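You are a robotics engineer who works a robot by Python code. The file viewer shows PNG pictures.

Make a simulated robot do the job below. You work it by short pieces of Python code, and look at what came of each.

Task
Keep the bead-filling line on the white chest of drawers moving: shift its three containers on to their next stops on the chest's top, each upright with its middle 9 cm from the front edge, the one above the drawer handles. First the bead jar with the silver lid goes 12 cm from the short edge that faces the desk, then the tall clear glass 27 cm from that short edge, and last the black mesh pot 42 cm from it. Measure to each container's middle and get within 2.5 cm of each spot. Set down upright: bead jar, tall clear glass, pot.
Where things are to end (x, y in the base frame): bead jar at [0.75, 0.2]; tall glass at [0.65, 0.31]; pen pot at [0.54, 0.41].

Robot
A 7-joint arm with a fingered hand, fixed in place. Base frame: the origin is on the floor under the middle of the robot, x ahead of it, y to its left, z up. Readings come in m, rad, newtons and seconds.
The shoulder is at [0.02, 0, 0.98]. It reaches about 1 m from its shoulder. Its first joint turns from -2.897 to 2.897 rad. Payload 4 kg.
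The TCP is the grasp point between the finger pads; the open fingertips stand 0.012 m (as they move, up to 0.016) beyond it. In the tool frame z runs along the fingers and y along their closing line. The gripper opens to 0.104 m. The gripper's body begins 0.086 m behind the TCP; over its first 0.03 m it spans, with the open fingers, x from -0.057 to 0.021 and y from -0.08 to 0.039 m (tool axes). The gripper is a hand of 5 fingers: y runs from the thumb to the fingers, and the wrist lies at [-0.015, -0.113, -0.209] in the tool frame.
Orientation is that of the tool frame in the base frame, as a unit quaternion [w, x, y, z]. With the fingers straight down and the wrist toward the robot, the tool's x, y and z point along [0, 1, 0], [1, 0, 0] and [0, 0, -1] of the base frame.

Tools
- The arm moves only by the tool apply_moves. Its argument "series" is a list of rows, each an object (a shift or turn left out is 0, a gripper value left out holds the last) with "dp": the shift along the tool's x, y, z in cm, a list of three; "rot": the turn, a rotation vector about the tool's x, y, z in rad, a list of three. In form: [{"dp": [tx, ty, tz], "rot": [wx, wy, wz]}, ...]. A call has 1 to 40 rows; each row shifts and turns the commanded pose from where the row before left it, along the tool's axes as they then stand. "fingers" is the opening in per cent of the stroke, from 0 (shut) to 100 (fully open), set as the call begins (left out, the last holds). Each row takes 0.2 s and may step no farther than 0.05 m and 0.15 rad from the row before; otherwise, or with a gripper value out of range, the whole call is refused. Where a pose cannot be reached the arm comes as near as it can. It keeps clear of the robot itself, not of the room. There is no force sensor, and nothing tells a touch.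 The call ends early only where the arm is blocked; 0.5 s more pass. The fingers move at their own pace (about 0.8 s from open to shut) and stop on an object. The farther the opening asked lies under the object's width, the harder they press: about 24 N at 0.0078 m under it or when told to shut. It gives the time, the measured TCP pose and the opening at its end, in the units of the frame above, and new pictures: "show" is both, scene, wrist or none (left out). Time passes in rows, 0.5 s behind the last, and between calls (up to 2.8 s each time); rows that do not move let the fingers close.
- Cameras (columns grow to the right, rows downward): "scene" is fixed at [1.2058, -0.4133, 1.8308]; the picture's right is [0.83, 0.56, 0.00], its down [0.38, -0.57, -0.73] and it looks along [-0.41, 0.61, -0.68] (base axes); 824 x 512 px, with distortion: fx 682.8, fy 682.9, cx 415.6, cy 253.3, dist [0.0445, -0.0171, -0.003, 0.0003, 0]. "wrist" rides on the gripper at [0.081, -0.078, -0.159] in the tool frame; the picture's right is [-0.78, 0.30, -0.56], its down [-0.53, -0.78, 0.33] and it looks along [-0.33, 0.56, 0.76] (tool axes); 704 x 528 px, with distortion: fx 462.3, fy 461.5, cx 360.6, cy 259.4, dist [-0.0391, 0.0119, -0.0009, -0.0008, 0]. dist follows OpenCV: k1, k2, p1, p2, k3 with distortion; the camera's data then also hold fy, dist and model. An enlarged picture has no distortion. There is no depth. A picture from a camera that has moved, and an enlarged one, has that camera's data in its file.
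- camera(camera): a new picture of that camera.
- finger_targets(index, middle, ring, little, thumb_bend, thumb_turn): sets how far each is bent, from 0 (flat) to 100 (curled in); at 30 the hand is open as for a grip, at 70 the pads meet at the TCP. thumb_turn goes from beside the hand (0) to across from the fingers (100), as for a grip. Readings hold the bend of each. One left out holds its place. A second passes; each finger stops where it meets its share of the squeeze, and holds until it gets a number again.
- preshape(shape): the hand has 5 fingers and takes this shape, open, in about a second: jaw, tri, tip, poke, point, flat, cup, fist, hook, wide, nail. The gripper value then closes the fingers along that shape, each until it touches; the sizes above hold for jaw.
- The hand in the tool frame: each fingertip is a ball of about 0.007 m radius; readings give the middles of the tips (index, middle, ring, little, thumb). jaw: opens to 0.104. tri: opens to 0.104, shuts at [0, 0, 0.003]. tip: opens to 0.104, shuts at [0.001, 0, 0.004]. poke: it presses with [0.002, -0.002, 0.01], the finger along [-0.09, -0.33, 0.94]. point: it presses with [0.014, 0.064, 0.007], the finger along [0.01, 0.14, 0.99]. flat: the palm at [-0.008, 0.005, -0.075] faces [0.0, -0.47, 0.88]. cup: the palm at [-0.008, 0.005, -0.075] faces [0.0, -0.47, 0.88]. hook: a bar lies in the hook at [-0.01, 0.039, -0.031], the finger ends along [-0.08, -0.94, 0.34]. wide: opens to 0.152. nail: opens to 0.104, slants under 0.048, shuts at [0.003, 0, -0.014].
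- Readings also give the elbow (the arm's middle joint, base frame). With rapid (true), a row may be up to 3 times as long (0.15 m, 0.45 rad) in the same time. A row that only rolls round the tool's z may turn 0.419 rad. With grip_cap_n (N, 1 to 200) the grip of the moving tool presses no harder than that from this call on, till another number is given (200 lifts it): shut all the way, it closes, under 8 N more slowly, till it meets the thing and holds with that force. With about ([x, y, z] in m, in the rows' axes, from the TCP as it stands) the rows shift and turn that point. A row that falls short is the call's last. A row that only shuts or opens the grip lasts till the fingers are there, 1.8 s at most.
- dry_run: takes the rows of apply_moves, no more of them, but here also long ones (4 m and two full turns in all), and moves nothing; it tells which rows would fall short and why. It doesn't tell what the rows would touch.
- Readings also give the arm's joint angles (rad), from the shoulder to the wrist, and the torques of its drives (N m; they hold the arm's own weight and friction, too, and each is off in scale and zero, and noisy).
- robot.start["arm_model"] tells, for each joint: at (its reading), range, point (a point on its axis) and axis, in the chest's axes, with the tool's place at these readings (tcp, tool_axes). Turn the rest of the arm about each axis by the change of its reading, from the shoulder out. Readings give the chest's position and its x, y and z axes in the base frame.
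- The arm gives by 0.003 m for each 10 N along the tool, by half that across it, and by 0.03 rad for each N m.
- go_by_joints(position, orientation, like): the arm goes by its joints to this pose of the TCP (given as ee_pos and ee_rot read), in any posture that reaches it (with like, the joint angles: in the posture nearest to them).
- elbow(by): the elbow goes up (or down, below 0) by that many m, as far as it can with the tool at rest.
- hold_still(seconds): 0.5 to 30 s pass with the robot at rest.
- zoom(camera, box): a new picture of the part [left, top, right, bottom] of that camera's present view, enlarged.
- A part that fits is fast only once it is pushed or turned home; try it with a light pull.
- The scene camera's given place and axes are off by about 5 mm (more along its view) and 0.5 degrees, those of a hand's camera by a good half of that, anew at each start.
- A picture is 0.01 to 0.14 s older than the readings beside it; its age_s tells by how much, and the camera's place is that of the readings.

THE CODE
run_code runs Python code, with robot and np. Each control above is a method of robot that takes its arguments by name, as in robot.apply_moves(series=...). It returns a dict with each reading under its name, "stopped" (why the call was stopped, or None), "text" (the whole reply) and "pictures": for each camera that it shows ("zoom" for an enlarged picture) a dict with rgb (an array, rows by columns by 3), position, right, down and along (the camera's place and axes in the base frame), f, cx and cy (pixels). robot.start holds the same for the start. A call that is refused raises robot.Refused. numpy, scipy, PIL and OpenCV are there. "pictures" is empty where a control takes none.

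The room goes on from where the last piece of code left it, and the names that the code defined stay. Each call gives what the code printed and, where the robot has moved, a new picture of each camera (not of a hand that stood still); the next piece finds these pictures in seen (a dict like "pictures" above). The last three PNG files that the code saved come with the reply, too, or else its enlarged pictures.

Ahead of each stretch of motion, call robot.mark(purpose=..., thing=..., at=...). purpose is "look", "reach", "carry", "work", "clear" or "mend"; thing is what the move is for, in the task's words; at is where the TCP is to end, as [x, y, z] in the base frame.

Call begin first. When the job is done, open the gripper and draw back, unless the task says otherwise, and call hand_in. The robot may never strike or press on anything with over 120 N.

Request:
begin()

```text
The code runs in /workdir/runs/start0.
time_s: 0.0
ee_pos: [0.4907, 0.2493, 1.0635]
ee_rot: [0.0, 0.707, 0.707, 0.0]
gripper_width: 0.1035
shape: jaw
bend: [30.0, 30.0, 30.0, 30.0, 30.0, 97.0]
fingertips: [[0.006, 0.0585, 0.0035], [-0.0114, 0.059, 0.0046], [-0.028, 0.0586, -0.0002], [-0.0427, 0.0568, -0.0184], [0.0004, -0.0594, 0.0018]]
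joint angles: [-1.494, 0.279, -1.101, 1.642, -0.049, 0.785, 0.506]
joint torques: [-0.72, -7.66, -2.35, -8.68, -0.2, -0.82, 0.02]
elbow: [0.0271, 0.1014, 1.3461]
chest position: [-0.0007, 0.0002, 0.979]
chest axes: [[1.0, 0.0, 0.0], [0.0, 1.0, 0.0], [0.0, 0.0, 1.0]]
at 0 s; pictures: scene, wrist
```

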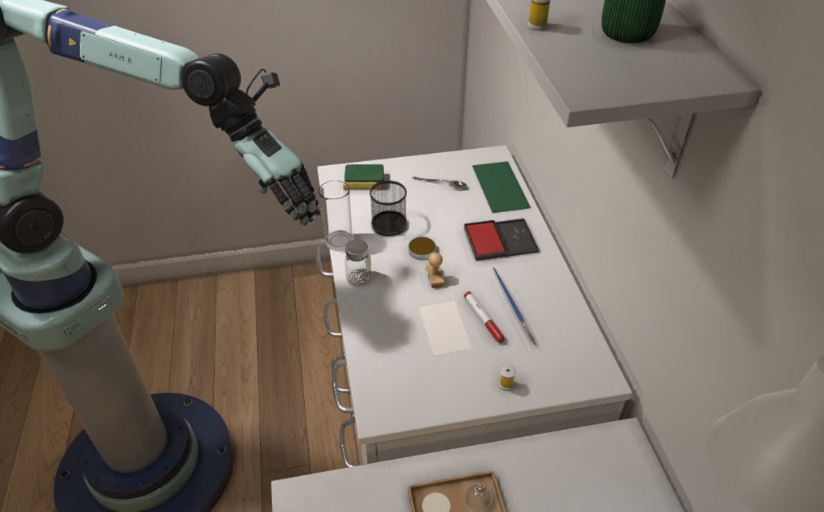

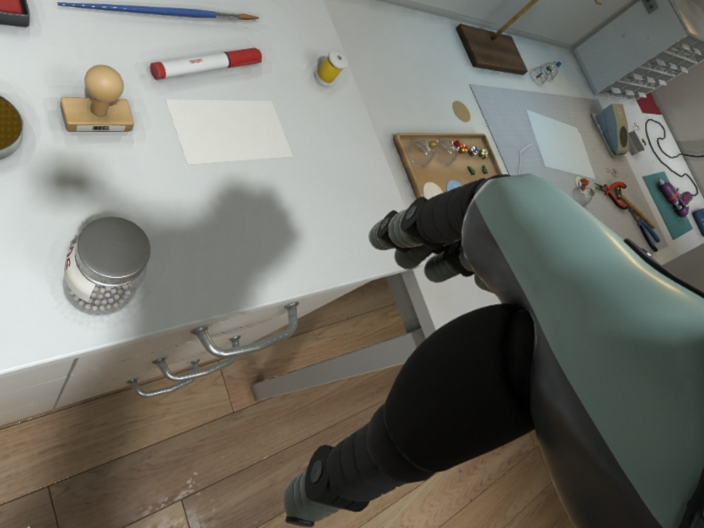

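```python
import json
print({k:(v if k not in('pictures','text') else None) for k,v in robot.start.items()})
for c,p in robot.start['pictures'].items():
    print(c,{k:v for k,v in p.items() if k!='rgb'})
from PIL import Image
z1=robot.zoom(camera='scene',box=[300,150,460,310])
z2=robot.zoom(camera='scene',box=[290,130,660,480])
for n,z in (('z1',z1),('z2',z2)):
    p=z['pictures']['zoom']; print({k:v for k,v in p.items() if k!='rgb'}, p['rgb'].shape)
    Image.fromarray(p['rgb']).save(n+'.png')
```

```text
{'stopped': None, 'text': None, 'time_s': 0.0, 'ee_pos': [0.4907, 0.2493, 1.0635], 'ee_rot': [0.0, 0.707, 0.707, 0.0], 'gripper_width': 0.1035, 'shape': 'jaw', 'bend': [30.0, 30.0, 30.0, 30.0, 30.0, 97.0], 'fingertips': [[0.006, 0.0585, 0.0035], [-0.0114, 0.059, 0.0046], [-0.028, 0.0586, -0.0002], [-0.0427, 0.0568, -0.0184], [0.0004, -0.0594, 0.0018]], 'joint angles': [-1.494, 0.279, -1.101, 1.642, -0.049, 0.785, 0.506], 'joint torques': [-0.72, -7.66, -2.35, -8.68, -0.2, -0.82, 0.02], 'elbow': [0.0271, 0.1014, 1.3461], 'chest position': [-0.0007, 0.0002, 0.979], 'chest axes': [[1.0, 0.0, 0.0], [0.0, 1.0, 0.0], [0.0, 0.0, 1.0]], 'pictures': None, 'arm_model': {'at': [-1.4933, 0.27908, -1.10218, 1.64166, -0.04922, 0.78557, 0.50702], 'range': [[-2.86234, 2.86234], [-1.46608, 2.05949], [-2.56563, 2.56563], [0.03491, 2.6529], [-2.86234, 2.86234], [-2.00713, 2.00713], [-3.00197, 3.00197]], 'point': [[0.02, 0.0, -0.19], [0.02, 0.0, 0.0], [0.0224, 0.0313, 0.1096], [0.0281, 0.1044, 0.3653], [0.1399, 0.1462, 0.3419], [0.3774, 0.2349, 0.2923], [0.4196, 0.2349, 0.2364]], 'axis': [[0.0, 0.0, -1.0], [-0.997, 0.0774, 0.0], [0.0213, 0.2747, 0.9613], [-0.384, 0.89, -0.2458], [0.9193, 0.3435, -0.1921], [-0.3878, 0.8742, -0.2922], [0.6021, 0.0002, -0.7984]], 'slides': [False, False, False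, False, False, False, False], 'tcp': [0.491, 0.25, 0.0831], 'tool_axes': [[-0.0001, 1.0, 0.0002], [1.0, 0.0001, 0.0003], [0.0003, 0.0002, -1.0]]}}
scene {'position': array([ 1.2058, -0.4133,  1.8308]), 'right': array([0.8302, 0.5574, 0.    ]), 'down': array([ 0.3809, -0.5673, -0.7301]), 'along': array([-0.407 ,  0.6062, -0.6833]), 'f': 682.8, 'cx': 415.6, 'cy': 253.3, 'fy': 682.9, 'dist': array([ 0.0445, -0.0171, -0.003 ,  0.0003,  0.    ]), 'model': 'radial', 'age_s': 0.092}
wrist {'position': array([0.4117, 0.3305, 1.2234]), 'right': array([ 0.2967, -0.7765,  0.5558]), 'down': array([-0.7764, -0.5351, -0.3331]), 'along': array([ 0.5561, -0.3327, -0.7616]), 'f': 462.3, 'cx': 360.6, 'cy': 259.4, 'fy': 461.5, 'dist': array([-0.0391,  0.0119, -0.0009, -0.0008,  0.    ]), 'model': 'radial', 'age_s': 0.108}
{'position': array([ 1.2058, -0.4133,  1.8308]), 'right': array([0.8302, 0.5574, 0.    ]), 'down': array([ 0.3809, -0.5673, -0.7301]), 'along': array([-0.407 ,  0.6062, -0.6833]), 'f': 2184.0, 'cx': 525.6, 'cy': 329.6, 'age_s': 0.092} (511, 824, 3)
{'position': array([ 1.2058, -0.4133,  1.8308]), 'right': array([0.8302, 0.5574, 0.    ]), 'down': array([ 0.3809, -0.5673, -0.7301]), 'along': array([-0.407 ,  0.6062, -0.6833]), 'f': 999.5, 'cx': 325.7, 'cy': 179.7, 'age_s': 0.092} (511, 824, 3)
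at 0 s; pictures: z1.png, z2.png
```

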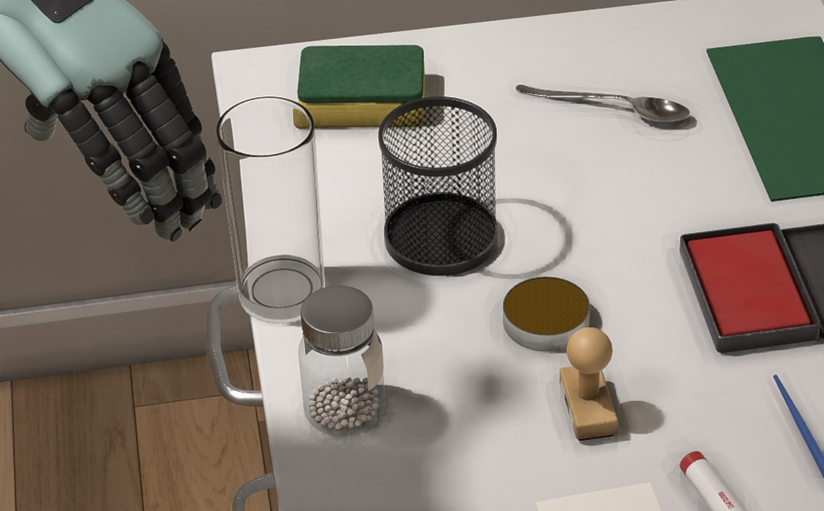

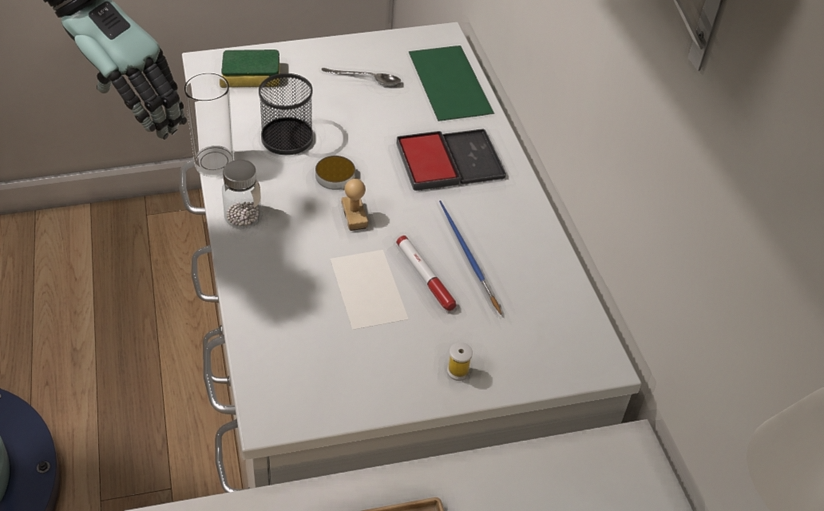

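```python
import cv2
def ray(p,u,v):
    if 'dist' in p and p['dist'] is not None:
        K=np.array([[p['f'],0,p['cx']],[0,p.get('fy',p['f']),p['cy']],[0,0,1]])
        xy=cv2.undistortPoints(np.array([[[u,v]]],float),K,np.array(p['dist'],float))[0,0]
    else:
        xy=((u-p['cx'])/p['f'],(v-p['cy'])/p['f'])
    d=xy[0]*np.array(p['right'])+xy[1]*np.array(p['down'])+np.array(p['along'])
    return np.array(p['position']),d/np.linalg.norm(d)
def onz(p,u,v,z):
    o,d=ray(p,u,v); return o+d*(z-o[2])/d[2]
def proj(p,X):
    X=np.atleast_2d(X)-np.array(p['position'])
    c=np.stack([X@p['right'],X@p['down'],X@p['along']],1)
    if 'dist' in p and p['dist'] is not None:
        K=np.array([[p['f'],0,p['cx']],[0,p.get('fy',p['f']),p['cy']],[0,0,1]])
        return cv2.projectPoints(c,np.zeros(3),np.zeros(3),K,np.array(p['dist'],float))[0][:,0]
    return np.stack([p['cx']+p['f']*c[:,0]/c[:,2],p['cy']+p['f']*c[:,1]/c[:,2]],1)
def tri(*rs):
    A=np.zeros((3,3));b=np.zeros(3)
    for o,d in rs:
        M=np.eye(3)-np.outer(d,d);A+=M;b+=M@o
    X=np.linalg.solve(A,b)
    return X,[round(float(np.linalg.norm(np.cross(X-o,d))),4) for o,d in rs]
def Z(cam,box,name):
    p=robot.zoom(camera=cam,box=box)['pictures']['zoom']
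    Image.fromarray(p['rgb']).save(name+'.png'); return p
S0=robot.start['pictures']['scene'];W0=robot.start['pictures']['wrist']
Z1=z1['pictures']['zoom'];Z2=z2['pictures']['zoom']
ZA=Z('wrist',[0,0,360,270],'za')
ZB=Z('scene',[390,250,560,400],'zb')
ZC=Z('wrist',[20,180,220,330],'zc')
```

```text
at 0 s; pictures: za.png, zb.png, zc.png
```

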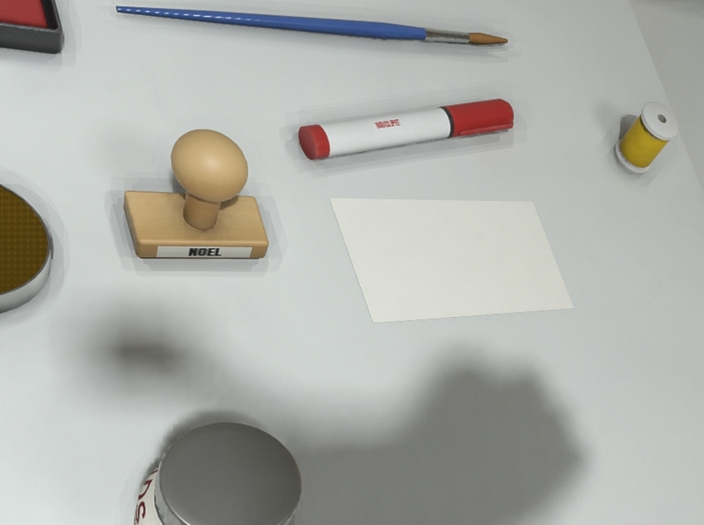

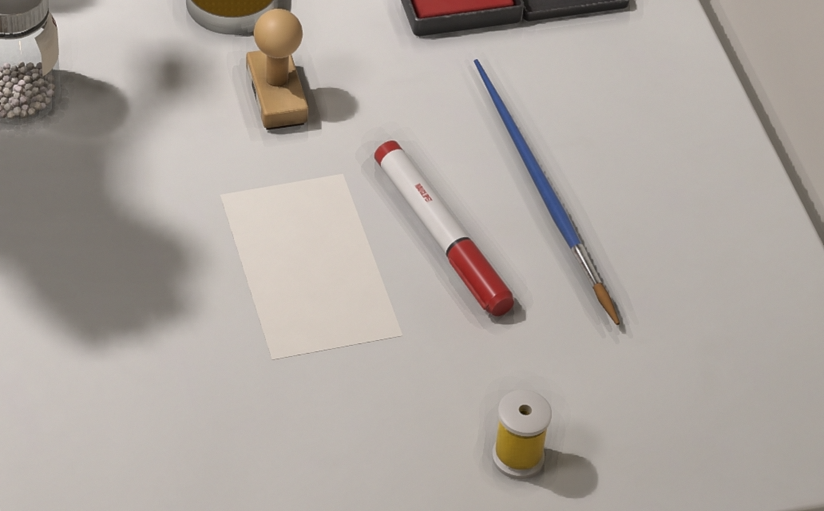

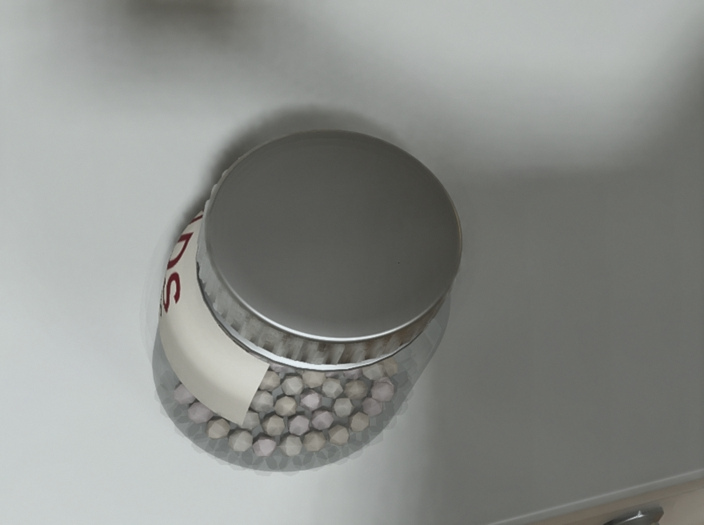

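```python
np.set_printoptions(precision=4,suppress=True)
pairs={'p1':((330.5,198.5),(344,174.5)),'p2':((532,202),(402,335.5)),'p3':((574,307.5),(273,359)),'p4':((373,322.5),(221,194.5)),'spool':((661,118),(525,409.5)),'brush':((117,9),(476,60.5)),'knob':((209.5,165),(278,33))}
for k,(a,b) in pairs.items():
    print(k,tri(ray(ZA,*a),ray(ZB,*b)))
print('lid',tri(ray(ZC,333,234),ray(Z1,337,310)))
```

```text
p1 (array([0.7428, 0.4181, 0.8083]), [0.0014, 0.0014])
p2 (array([0.8338, 0.3325, 0.808 ]), [0.0007, 0.0007])
p3 (array([0.783 , 0.2777, 0.8087]), [0.0009, 0.0009])
p4 (array([0.6908, 0.3636, 0.8089]), [0.0012, 0.0012])
spool (array([0.9273, 0.2956, 0.8499]), [0.0004, 0.0004])
brush (array([0.7616, 0.546 , 0.8097]), [0.0016, 0.0016])
knob (array([0.6746, 0.4498, 0.8641]), [0.0011, 0.0011])
lid (array([0.5411, 0.3622, 0.8981]), [0.0007, 0.0007])
at 0 s; pictures: none, as the robot has not moved
```

```python
zt=0.808
c={'FL':(183,53),'BL':(457,22.5),'BR':(640,384),'FR':(243,450)}
C={k:onz(Z2,*v,zt) for k,v in c.items()}
print(C)
e=C['FL']-C['FR'];print(np.linalg.norm(e));e/=np.linalg.norm(e)
n=C['BR']-C['FR'];print(np.linalg.norm(n));n/=np.linalg.norm(n);print(e,n,e@n)
for d in(.12,.27,.42):print(C['FR']+e*d+n*.09)
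print('wrist front edge',onz(W0,0,373,zt),onz(W0,200,321,zt),onz(W0,390,274,zt))
ZD=Z('scene',[305,165,425,255],'zd')
ZE=Z('scene',[315,215,395,295],'ze')
```

```text
{'FL': array([0.2123, 0.623 , 0.808 ]), 'BL': array([0.562 , 0.9697, 0.808 ]), 'BR': array([1.1222, 0.4043, 0.808 ]), 'FR': array([0.773, 0.059, 0.808])}
0.7952890875685091
0.4911063137033631
[-0.705   0.7092  0.    ] [0.711  0.7032 0.    ] -0.002485440987965577
[0.7524 0.2073 0.808 ]
[0.6466 0.3137 0.808 ]
[0.5409 0.4201 0.808 ]
wrist front edge [0.4518 0.379  0.808 ] [0.5563 0.275  0.808 ] [0.722  0.1055 0.808 ]
at 0 s; pictures: zd.png, ze.png
```

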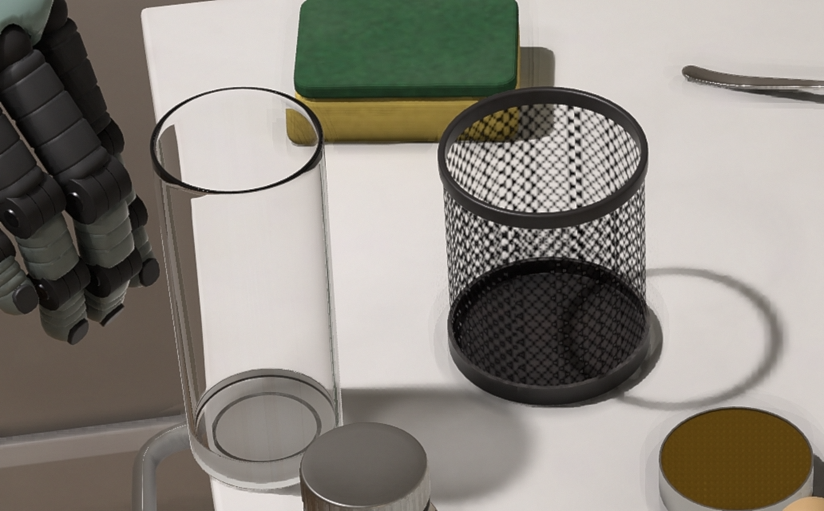

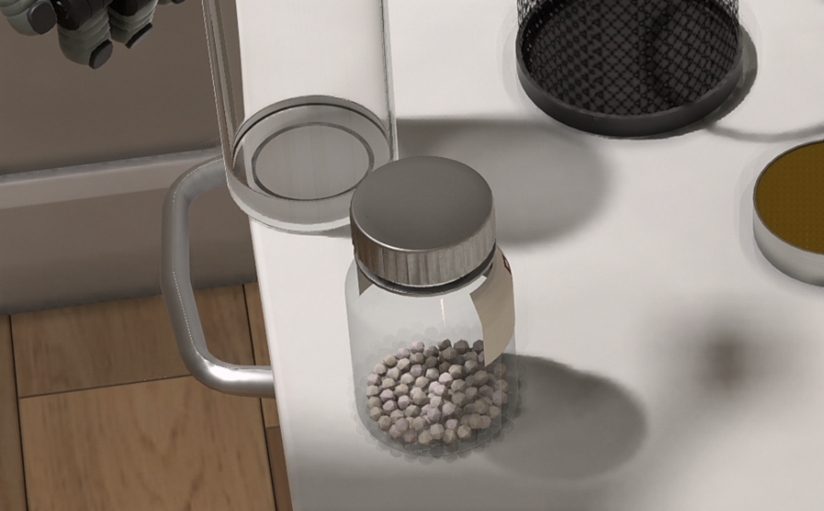

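```python
from scipy.optimize import least_squares
def fitcyl(p,top,bot,x0,zt=0.808,same_r=False):
    def f(q):
        r=[]
        for u in top:
            X=onz(p,*u,q[2]); r.append(np.hypot(*(X[:2]-q[:2]))-q[3])
        for u in bot:
            X=onz(p,*u,zt); r.append(np.hypot(*(X[:2]-q[:2]))-(q[3] if same_r else q[4]))
        return r
    s=least_squares(f,x0);return s.x,np.abs(s.fun).max()
gtop=[(150.5,147),(239,87),(325,132),(230,194),(180,100),(300,100),(170,182),(300,173)]
gbot=[(190,450),(215,477),(260,489),(295,485),(343,425)]
print('glass',fitcyl(ZD,gtop,gbot,[.45,.42,.95,.035,.03]))
print('glass',fitcyl(ZD,gtop,gbot,[.45,.42,.95,.035,.03],same_r=True))
ptop=[(438,160),(545,87),(649,150),(548,221),(470,107),(620,107),(470,202),(620,198)]
pbot=[(448,342),(480,387),(548,405),(610,389),(649,335)]
print('pot',fitcyl(ZD,ptop,pbot,[.47,.52,.9,.04,.04]))
print('pot',fitcyl(ZD,ptop,pbot,[.47,.52,.9,.04,.04],same_r=True))
def circ(p,pts,z):
    P=np.array([onz(p,*u,z)[:2] for u in pts])
    s=least_squares(lambda q:np.hypot(*(P-q[:2]).T)-q[2],[*P.mean(0),.03]);return s.x
print('lid',circ(ZE,[(350,207),(422,155),(495,200),(425,251)],.898),circ(ZC,[(204,232),(333,130),(462,238),(333,339)],.898))
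print('jar base',circ(ZE,[(356,405),(380,443),(435,457),(490,440),(518,395)],zt),circ(ZC,[(152,365),(185,435),(280,471),(370,440)],zt))
for nm,pp,uv,z in(('tin',Z1,(546,305),.825),('sponge',Z1,(362,72),.84),('sp_near_l',Z1,(295,127),zt),('sp_near_r',Z1,(425,125),zt),('stamp',Z1,(590,405),.82)):print(nm,onz(pp,*uv,z))
```

```text
glass (array([0.4351, 0.43  , 0.9551, 0.0322, 0.0302]), np.float64(0.0010115619714056306))
glass (array([0.4338, 0.4314, 0.9536, 0.0319, 0.03  ]), np.float64(0.0017249629794631217))
pot (array([0.4925, 0.5404, 0.9024, 0.0413, 0.0405]), np.float64(0.000903920276315133))
pot (array([0.4921, 0.5411, 0.9018, 0.0412, 0.04  ]), np.float64(0.001074446492075394))
lid [0.5406 0.364  0.0227] [0.5414 0.361  0.0221]
jar base [0.5389 0.3653 0.0267] [0.5426 0.3611 0.0267]
tin [0.6046 0.5072 0.825 ]
sponge [0.3528 0.6342 0.84  ]
sp_near_l [0.3252 0.5836 0.808 ]
sp_near_r [0.4059 0.6407 0.808 ]
stamp [0.6788 0.4471 0.82  ]
at 0 s; pictures: none, as the robot has not moved
```

```python
from scipy.spatial.transform import Rotation as Rot
def RM(q): return Rot.from_quat([q[1],q[2],q[3],q[0]]).as_matrix()
R0=RM(robot.start['ee_rot']);P0=np.array(robot.start['ee_pos'])
def on_toolx(p,u,v,x,P=P0,R=R0):
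    o,d=ray(p,u,v);o=R.T@(o-P);d=R.T@d
    return o+d*(x-o[0])/d[0]
for uv in[(297,505),(287,490),(305,470),(330,447),(370,422),(385,402),(405,365),(440,330),(480,308),(520,305),(320,520),(365,505),(410,480),(470,460),(530,430)]:
    print(uv,on_toolx(W0,*uv,0.0))
print(proj(W0,np.array([P0+R0@np.array(t) for t in robot.start['fingertips']])))
print(proj(S0,np.array([P0+R0@np.array(t) for t in robot.start['fingertips']])))
ZH=Z('scene',[190,60,350,235],'zh')
print(proj(ZH,np.array([P0+R0@np.array(t) for t in robot.start['fingertips']])))
```

```text
(297, 505) [ 0.     -0.0637  0.0012]
(287, 490) [ 0.     -0.0593  0.0131]
(305, 470) [ 0.     -0.0518  0.0045]
(330, 447) [ 0.     -0.0435 -0.0081]
(370, 422) [ 0.     -0.0357 -0.0289]
(385, 402) [ 0.     -0.0293 -0.0343]
(405, 365) [ 0.     -0.0168 -0.0398]
(440, 330) [ 0.     -0.0067 -0.0538]
(480, 308) [ 0.     -0.0033 -0.0702]
(520, 305) [ 0.     -0.0069 -0.0853]
(320, 520) [ 0.     -0.0668 -0.0172]
(365, 505) [ 0.     -0.0608 -0.039 ]
(410, 480) [ 0.     -0.0534 -0.0562]
(470, 460) [ 0.     -0.0482 -0.0764]
(530, 430) [ 0.     -0.0418 -0.0926]
[[377.7259 234.7116]
 [403.1063 253.8531]
 [433.1696 268.8178]
 [479.3426 275.7611]
 [299.913  491.6025]]
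[[317.3011 215.2571]
 [311.1355 221.1803]
 [304.3835 224.1621]
 [296.6414 220.2928]
 [264.9413 192.7793]]
[[549.1677 452.4153]
 [531.0953 469.7923]
 [511.3248 478.5574]
 [488.6989 467.2617]
 [396.3091 386.9869]]
at 0 s; pictures: zh.png
```

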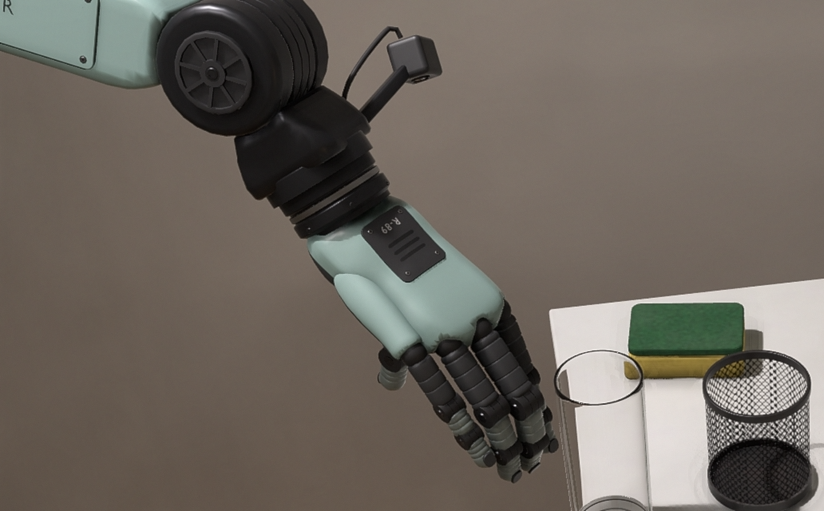

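```python
from scipy.interpolate import CubicSpline
Rd=np.array([[0,1,0],[1,0,0],[0,0,-1]],float).T
def RY(deg): return Rot.from_euler('z',deg,degrees=True).as_matrix()@Rd
cmd={'P':P0.copy(),'R':Rd.copy()}
def smooth_poly(pts,rad=0.03,n=12):
    pts=[np.array(p,float) for p in pts];out=[pts[0]]
    for i in range(1,len(pts)-1):
        a,b,c=pts[i-1],pts[i],pts[i+1]
        la,lc=np.linalg.norm(a-b),np.linalg.norm(c-b)
        ra=min(rad,la*(.5 if i>1 else .7));rc=min(rad,lc*(.5 if i<len(pts)-2 else .7))
        s=b+(a-b)/la*ra;e_=b+(c-b)/lc*rc
        for t in np.linspace(0,1,n): out.append((1-t)**2*s+2*t*(1-t)*b+t*t*e_)
    out.append(pts[-1]);return np.array(out)
def plan(way,Rend=None,step=0.035,rad=0.03,pre=0,post=0,nmin=3):
    P,R=cmd['P'].copy(),cmd['R'].copy()
    Rend=R if Rend is None else Rend
    path=smooth_poly([P]+list(way),rad)
    s=np.r_[0,np.cumsum(np.linalg.norm(np.diff(path,axis=0),axis=1))]
    rv=Rot.from_matrix(R.T@Rend).as_rotvec()
    n=max(nmin,int(np.ceil(1.5*s[-1]/step)),int(np.ceil(1.5*np.linalg.norm(rv)/0.13)))
    rows=[{'dp':[0,0,0]} for _ in range(pre)];Pc,Rc=P,R;tr=[]
    for k in range(1,n+1):
        t=k/n;u=3*t*t-2*t**3
        Pn=np.array([np.interp(u*s[-1],s,path[:,i]) for i in range(3)])
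        Rn=R@Rot.from_rotvec(rv*u).as_matrix()
        rows.append({'dp':(100*Rc.T@(Pn-Pc)).tolist(),'rot':Rot.from_matrix(Rc.T@Rn).as_rotvec().tolist()})
        Pc,Rc=Pn,Rn;tr.append(Pn)
    rows+=[{'dp':[0,0,0]} for _ in range(post)]
    return rows,Pc,Rc,np.array(tr)
def rep(r):
    print({k:r[k] for k in('stopped','time_s','ee_pos','ee_rot','gripper_width','bend','fingertips','joint angles','joint torques','elbow') if k in r})
    print('err',np.array(r['ee_pos'])-cmd['P'],Rot.from_matrix(cmd['R'].T@RM(r['ee_rot'])).as_rotvec())
def go(way,Rend=None,step=0.035,rad=0.03,pre=0,post=0,nmin=3,**kw):
    rows,P,R,_=plan(way,Rend,step,rad,pre,post,nmin)
    r=robot.apply_moves(series=rows,**kw);cmd['P'],cmd['R']=P,R;rep(r);return r
def longrows(poses):
    Pc,Rc=cmd['P'],cmd['R'];rows=[]
    for Pn,Rn in poses:
        Pn=np.array(Pn);rows.append({'dp':(100*Rc.T@(Pn-Pc)).tolist(),'rot':Rot.from_matrix(Rc.T@Rn).as_rotvec().tolist()});Pc,Rc=Pn,Rn
    return rows
RG=RY(40)
print(robot.dry_run(series=longrows([(p,RG) for p in[(.541,.36,.94),(.541,.36,.862),(.541,.36,.9),(.753,.2,.9),(.753,.2,.862),(.753,.2,.99),(.435,.425,.99),(.435,.425,.935),(.647,.307,.96),(.647,.307,.99),(.493,.535,.97),(.493,.535,.885),(.542,.413,.885),(.542,.413,1.03)]]))['text'])
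def draw(p,circs,name):
    im=p['rgb'].copy();a=np.linspace(0,2*np.pi,60)
    for (x,y,z,r,col) in circs:
        uv=proj(p,np.c_[x+r*np.cos(a),y+r*np.sin(a),np.full(60,z)])
        cv2.polylines(im,[np.round(uv*16).astype(np.int32)],True,col,1,cv2.LINE_AA,4)
    Image.fromarray(im).save(name+'.png')
draw(ZE,[(.540,.3645,.898,.0225,(255,0,0)),(.540,.3645,.882,.0225,(255,0,0)),(.540,.3645,.87,.0267,(0,200,0)),(.540,.3645,.855,.0267,(0,0,255)),(.540,.3645,.808,.0267,(255,0,0))],'o1')
```

```text
every row is in reach
fingertips at the last pose, as now bent (base frame): [[0.583, 0.456, 1.027], [0.595, 0.443, 1.026], [0.606, 0.43, 1.03], [0.614, 0.417, 1.049], [0.497, 0.376, 1.028]]
at 0 s; pictures: scene, wrist, o1.png
```

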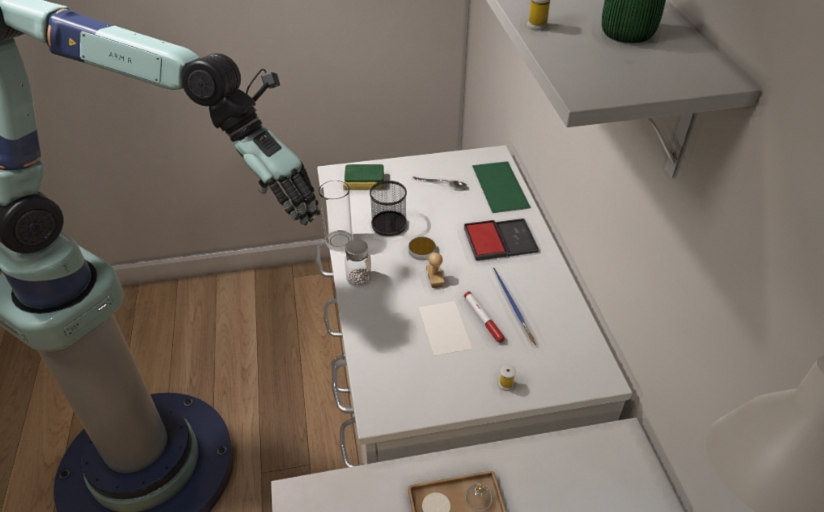

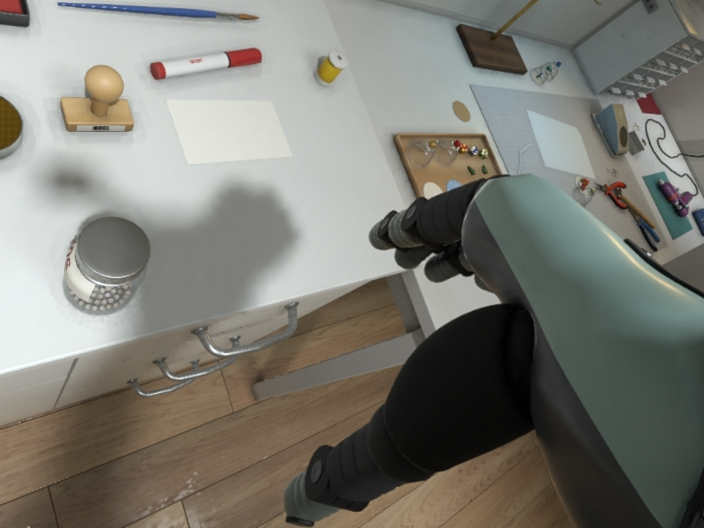

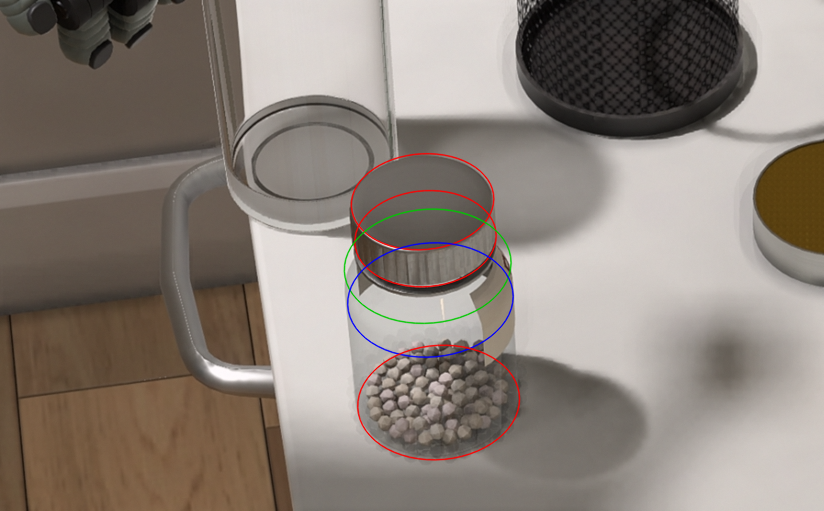

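```python
tx=RG[:,0];ty=RG[:,1]
jar=np.array([.541,.361,0]);g=jar+0.006*tx
robot.mark(purpose='reach',thing='bead jar',at=[g[0],g[1],.861])
r=go([[g[0],g[1],.985],[g[0],g[1],.935]],RG,step=.04,rad=.05)
W1=robot.camera(camera='wrist')['pictures']['wrist']
draw(W1,[(.541,.361,.898,.0225,(255,0,0)),(.541,.361,.808,.0267,(255,0,0)),(.435,.425,.954,.032,(255,0,0)),(.435,.425,.808,.031,(255,0,0)),(.493,.535,.902,.041,(255,0,0)),(.493,.535,.808,.041,(255,0,0))],'o1')
```

```text
{'stopped': None, 'time_s': 2.2, 'ee_pos': [0.5367, 0.3667, 0.9356], 'ee_rot': [0.001, 0.425, 0.905, -0.001], 'gripper_width': 0.1037, 'bend': [30.0, 30.0, 30.0, 30.0, 30.0, 97.0], 'fingertips': [[0.006, 0.0585, 0.0035], [-0.0114, 0.059, 0.0046], [-0.028, 0.0586, -0.0002], [-0.0427, 0.0568, -0.0184], [0.0004, -0.0594, 0.0018]], 'joint angles': [-0.831, 0.522, -0.358, 1.532, 0.51, 0.517, -0.49], 'joint torques': [0.17, -15.85, -1.13, -7.84, 0.35, -0.85, 0.02], 'elbow': [0.1456, 0.1398, 1.3096]}
err [-0.0004  0.0011  0.0006] [ 0.001  -0.0027  0.0054]
at 2 s; pictures: scene, wrist, o1.png
```

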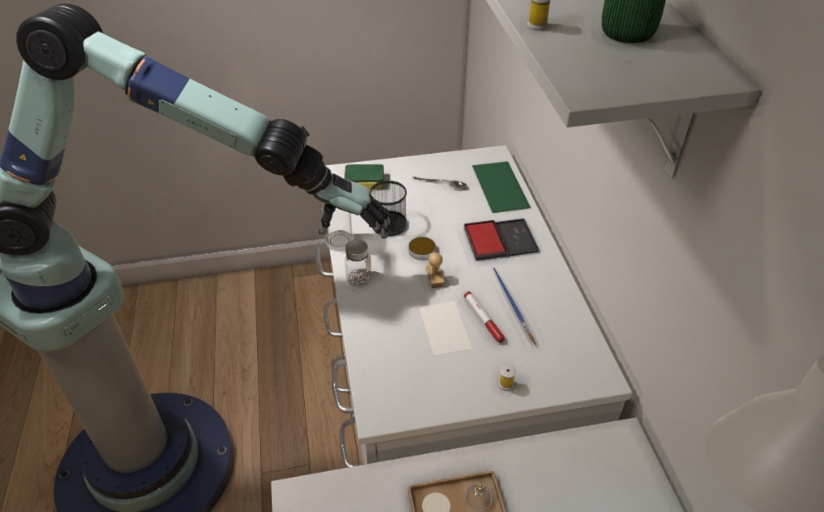

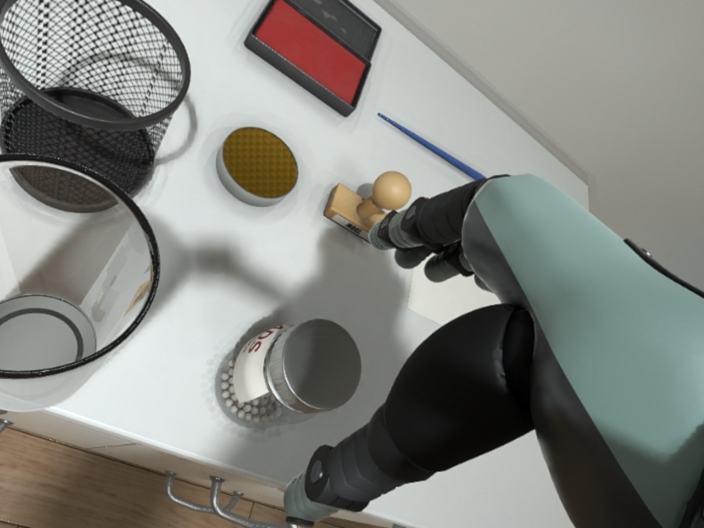

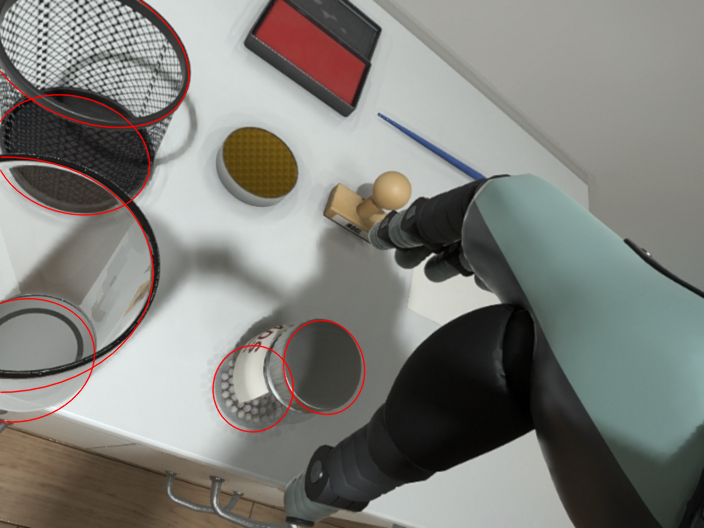

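```python
print('lid',circ(W1,[(283,366),(320,319),(361,368),(324,411)],.898))
print('glass rim',circ(W1,[(5,154),(60,160),(110,182),(146,220),(160,268),(146,315),(100,358),(50,375),(5,378)],.954))
print('pot rim',circ(W1,[(150,3),(180,35),(190,72),(175,109),(125,130),(70,120),(20,88)],.902))
jar=np.array([.5405,.3615,0]);g=jar+0.006*tx
r=go([[g[0],g[1],.861]],step=.025)
r=robot.apply_moves(series=[{'dp':[0,0,0]}],fingers=0,grip_cap_n=15);rep(r)
ZH=Z('scene',[290,180,420,300],'zh')
```

```text
lid [0.5405 0.3623 0.0218]
glass rim [0.4383 0.426  0.0312]
pot rim [0.4939 0.5358 0.0423]
{'stopped': None, 'time_s': 3.7, 'ee_pos': [0.5371, 0.3673, 0.8598], 'ee_rot': [0.001, 0.421, 0.907, -0.002], 'gripper_width': 0.1037, 'bend': [30.0, 30.0, 30.0, 30.0, 30.0, 97.0], 'fingertips': [[0.006, 0.0585, 0.0035], [-0.0114, 0.059, 0.0046], [-0.028, 0.0586, -0.0002], [-0.0427, 0.0568, -0.0184], [0.0004, -0.0594, 0.0018]], 'joint angles': [-0.742, 0.613, -0.236, 1.597, 0.606, 0.353, -0.618], 'joint torques': [-0.18, -16.94, -0.89, -7.21, 0.33, -0.83, -0.01], 'elbow': [0.1798, 0.1484, 1.2923]}
err [ 0.0005  0.0012 -0.0012] [ 0.0028 -0.0035 -0.0035]
{'stopped': None, 'time_s': 6.3, 'ee_pos': [0.5367, 0.3672, 0.8601], 'ee_rot': [0.002, 0.421, 0.907, -0.001], 'gripper_width': 0.0437, 'bend': [54.0, 51.0, 56.0, 57.0, 54.0, 100.0], 'fingertips': [[0.0061, 0.0282, 0.0039], [-0.0109, 0.0323, 0.0041], [-0.0268, 0.0245, -0.0005], [-0.0423, 0.0259, -0.0116], [0.0004, -0.0294, 0.0031]], 'joint angles': [-0.742, 0.611, -0.236, 1.599, 0.604, 0.353, -0.618], 'joint torques': [-0.44, -16.75, -1.1, -6.92, 0.19, -0.75, 0.0], 'elbow': [0.1825, 0.1488, 1.2916]}
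err [ 0.0001  0.0011 -0.0009] [ 0.0001 -0.0045 -0.0035]
at 6 s; pictures: scene, wrist, zh.png
```

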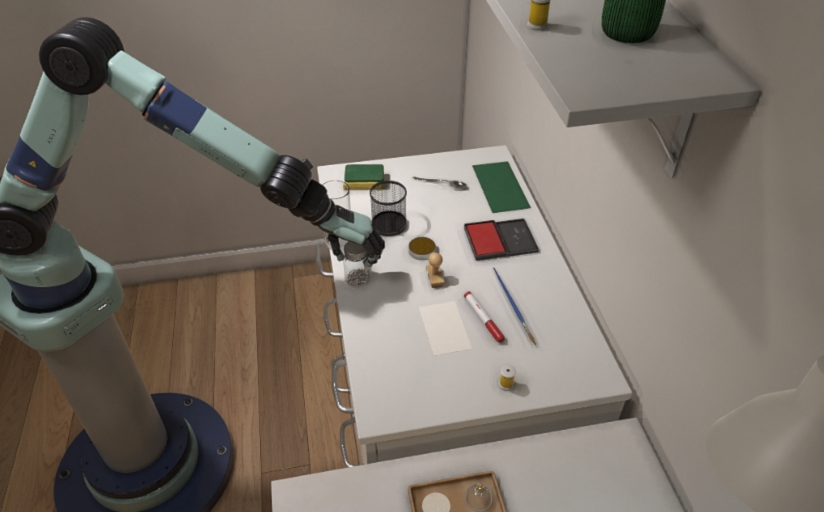

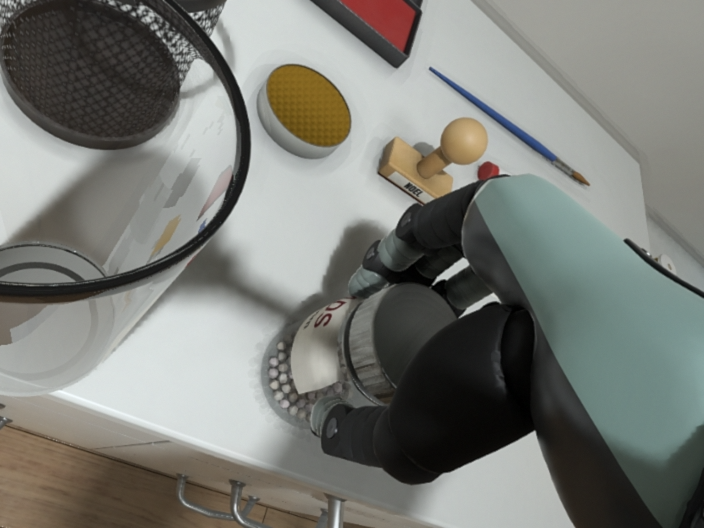

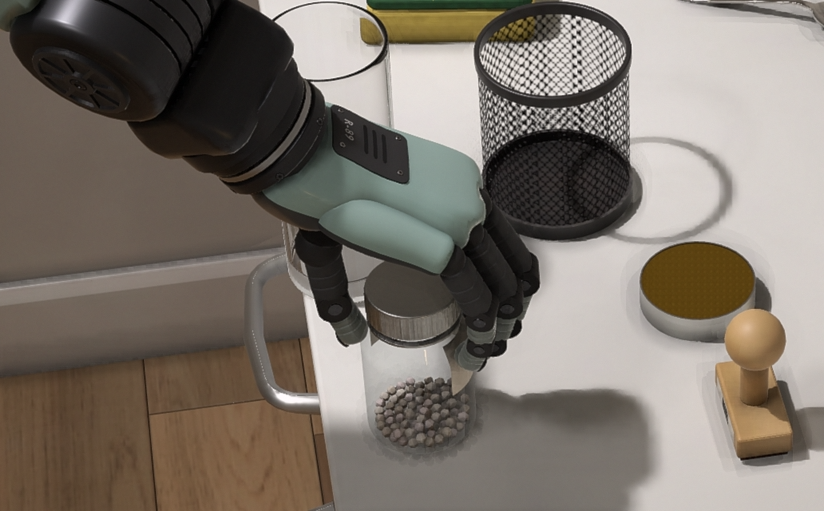

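```python
def tipfit(r,idx=(0,1,2,4)):
    T=np.array(r['fingertips'])[list(idx),:2]
    return least_squares(lambda q:np.hypot(*(T-q[:2]).T)-q[2],[-.008,0,.035]).x
cf=tipfit(r);print(cf)
tj=np.array([.752,.202,0]);g2=tj-cf[0]*tx-cf[1]*ty
robot.mark(purpose='carry',thing='bead jar',at=[g2[0],g2[1],.861])
p=cmd['P']
r=go([[p[0],p[1],.905],[g2[0],g2[1],.905],[g2[0],g2[1],.872]],step=.035,rad=.03)
ZH=Z('scene',[330,255,470,385],'zh')
Pm=np.array(r['ee_pos']);Rm=RM(r['ee_rot']);cj=Pm+Rm@np.array([cf[0],cf[1],0]);dz=Pm[2]-.860
W=robot.camera(camera='wrist')['pictures']['wrist']
draw(W,[(cj[0],cj[1],.898+dz,.0222,(255,0,0)),(cj[0],cj[1],.808+dz,.0262,(255,0,0))],'o1');print(cj)
```

```text
[-0.0074  0.0007  0.0311]
{'stopped': None, 'time_s': 9.7, 'ee_pos': [0.7469, 0.2079, 0.874], 'ee_rot': [0.002, 0.421, 0.907, 0.001], 'gripper_width': 0.0282, 'bend': [66.0, 56.0, 59.0, 65.0, 59.0, 100.0], 'fingertips': [[0.006, 0.0133, 0.0026], [-0.0113, 0.0241, 0.0041], [-0.0286, 0.0222, 0.0007], [-0.0432, 0.0173, -0.0119], [0.0019, -0.0181, 0.002]], 'joint angles': [-0.279, 0.93, -0.192, 0.988, 0.677, 0.744, -0.887], 'joint torques': [-0.47, -19.78, -0.52, -6.57, 0.32, -0.41, -0.07], 'elbow': [0.3138, 0.0827, 1.2093]}
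err [0.0002 0.0007 0.002 ] [-0.0035 -0.0028 -0.0035]
[0.7522 0.2027 0.874 ]
at 10 s; pictures: scene, wrist, zh.png, o1.png
```

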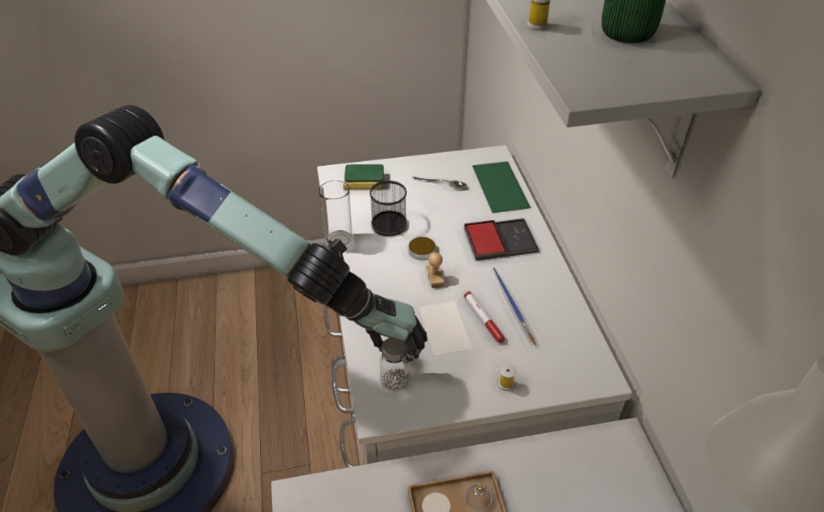

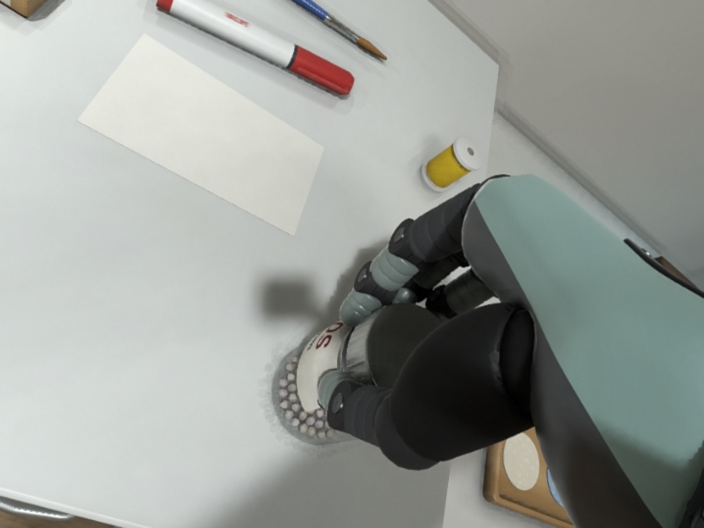

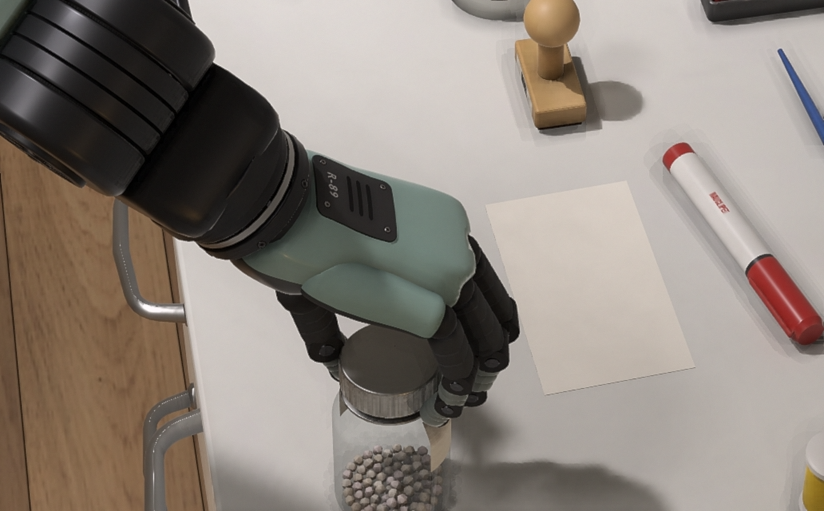

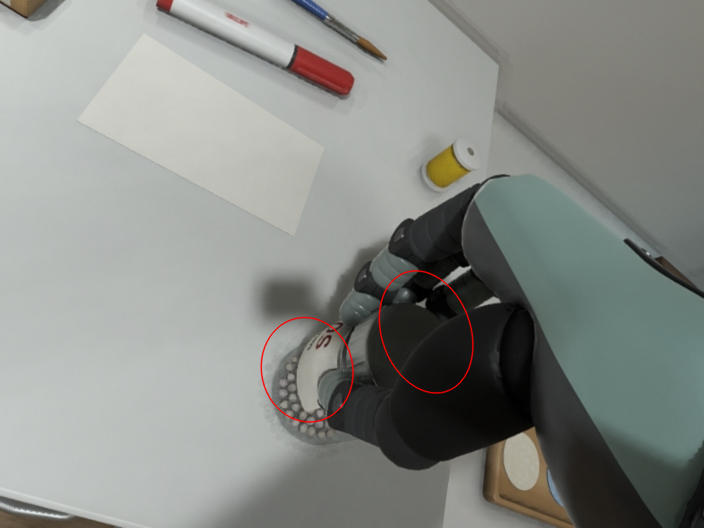

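```python
ZJ=Z('scene',[350,320,440,400],'zj')
ZW=Z('wrist',[240,270,480,460],'zw')
print(robot.camera(camera='wrist')['text'])
```

```text
taken
at 10 s; pictures: zj.png, zw.png
```

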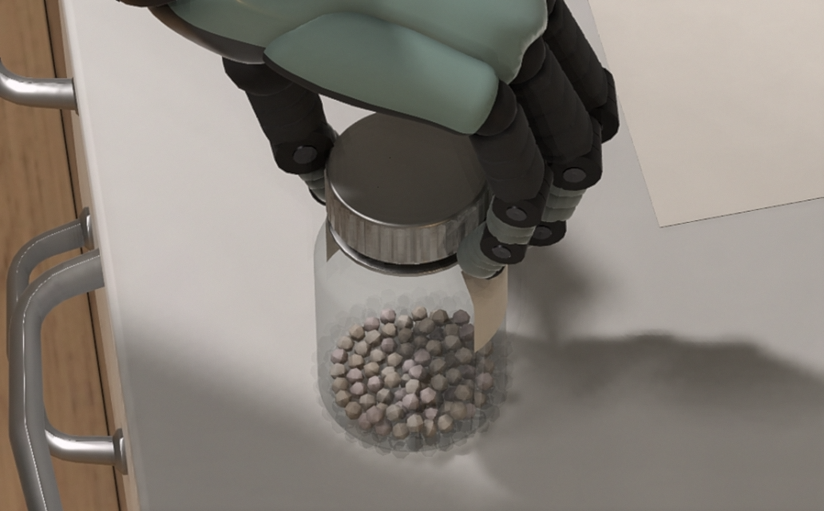

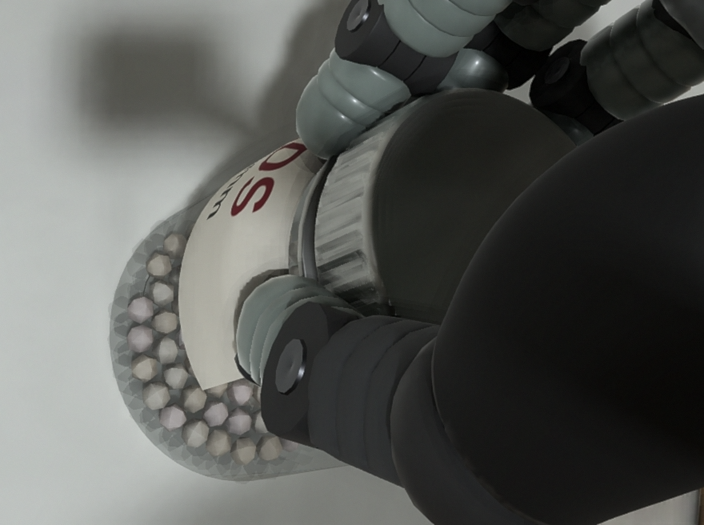

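```python
def fitpose(obs,x0,H):
    # obs: (pic, pts, height along axis, radius, xy bias)
    def f(q):
        ax=np.array([q[3],q[4],1]);ax/=np.linalg.norm(ax);res=[]
        for p,pts,h,rr,b in obs:
            c=q[:3]+ax*h+np.array([b[0],b[1],0])
            for u in pts:
                o,d=ray(p,*u);X=o+d*((c-o)@ax)/(d@ax);res.append(np.linalg.norm(X-c)-rr)
        return res
    s=least_squares(f,x0);return s.x,np.abs(s.fun).max()
sb=(-.0003,.0025)
obs=[(ZJ,[(326,172),(345,130),(375,114),(345,208),(405,228),(460,214),(486,188)],.09,.0222,sb),
     (ZJ,[(319,385),(340,428),(380,450),(415,454),(470,440),(505,400)],0,.0265,sb),
     (ZW,[(372,220),(380,160),(410,110),(465,88),(520,102),(570,138),(385,290)],.09,.022,(0,0)),
     (ZW,[(110,330),(125,270),(160,222),(125,400),(170,455),(240,481)],0,.0265,(0,0))]
print(fitpose(obs,[.755,.195,.81,0,0],.09))
print(circ(ZJ,obs[0][1],.898),circ(ZJ,obs[1][1],.808),circ(ZW,obs[2][1],.898),circ(ZW,obs[3][1],.808))
```

```text
(array([ 0.7573,  0.188 ,  0.8102, -0.0524,  0.0582]), np.float64(0.001615113023699561))
[0.7518 0.1967 0.0218] [0.7533 0.1942 0.0275] [0.7529 0.1939 0.022 ] [0.7597 0.1879 0.0269]
at 10 s; pictures: none, as the robot has not moved
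```

```python
p=cmd['P'].copy()
robot.mark(purpose='clear',thing='bead jar',at=[p[0],p[1],.93])
r=go([[p[0],p[1],.93]],step=.03,pre=4,fingers=100)
gl=np.array([.4375,.4265,0]);g=gl+0.0025*tx
robot.mark(purpose='reach',thing='tall clear glass',at=[g[0],g[1],.93])
r=go([[p[0]-.04,p[1]+.028,.975],[g[0]+.06,g[1]-.042,1.005],[g[0],g[1],1.0],[g[0],g[1],.982]],step=.045,rad=.04)
W2=robot.camera(camera='wrist')['pictures']['wrist']
draw(W2,[(.4375,.4265,.954,.032,(255,0,0)),(.4375,.4265,.808,.031,(255,0,0)),(.4935,.5358,.902,.0415,(255,0,0)),(.4935,.5358,.808,.041,(255,0,0))],'o1')
ZJ=Z('scene',[350,320,440,400],'zj')
```

```text
{'stopped': None, 'time_s': 16.5, 'ee_pos': [0.7472, 0.2064, 0.9295], 'ee_rot': [0.001, 0.421, 0.907, -0.002], 'gripper_width': 0.0971, 'bend': [31.0, 30.0, 30.0, 30.0, 34.0, 97.0], 'fingertips': [[0.0054, 0.0564, 0.0043], [-0.0109, 0.0588, 0.0039], [-0.0271, 0.0602, 0.001], [-0.0431, 0.0571, -0.0191], [-0.0003, -0.0592, 0.0007]], 'joint angles': [-0.302, 0.881, -0.25, 0.929, 0.663, 0.852, -0.826], 'joint torques': [0.48, -21.66, -0.76, -9.27, 0.69, -0.63, 0.03], 'elbow': [0.3008, 0.086, 1.223]}
err [ 0.0005 -0.0008 -0.0005] [ 0.0028 -0.0035 -0.0035]
{'stopped': None, 'time_s': 19.9, 'ee_pos': [0.4353, 0.4289, 0.9813], 'ee_rot': [0.001, 0.421, 0.907, -0.002], 'gripper_width': 0.0971, 'bend': [31.0, 30.0, 30.0, 30.0, 34.0, 97.0], 'fingertips': [[0.0058, 0.057, 0.0033], [-0.0109, 0.0588, 0.0039], [-0.0271, 0.0602, 0.001], [-0.0431, 0.0571, -0.0191], [-0.0003, -0.0592, 0.0007]], 'joint angles': [-1.166, 0.387, -0.478, 1.607, 0.246, 0.548, -0.096], 'joint torques': [-0.01, -13.11, -1.47, -8.52, 0.23, -0.95, -0.03], 'elbow': [0.0747, 0.1335, 1.3321]}
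err [-0.0006  0.0005 -0.0007] [ 0.0028 -0.0035 -0.0035]
at 21 s; pictures: scene, wrist, o1.png, zj.png
```

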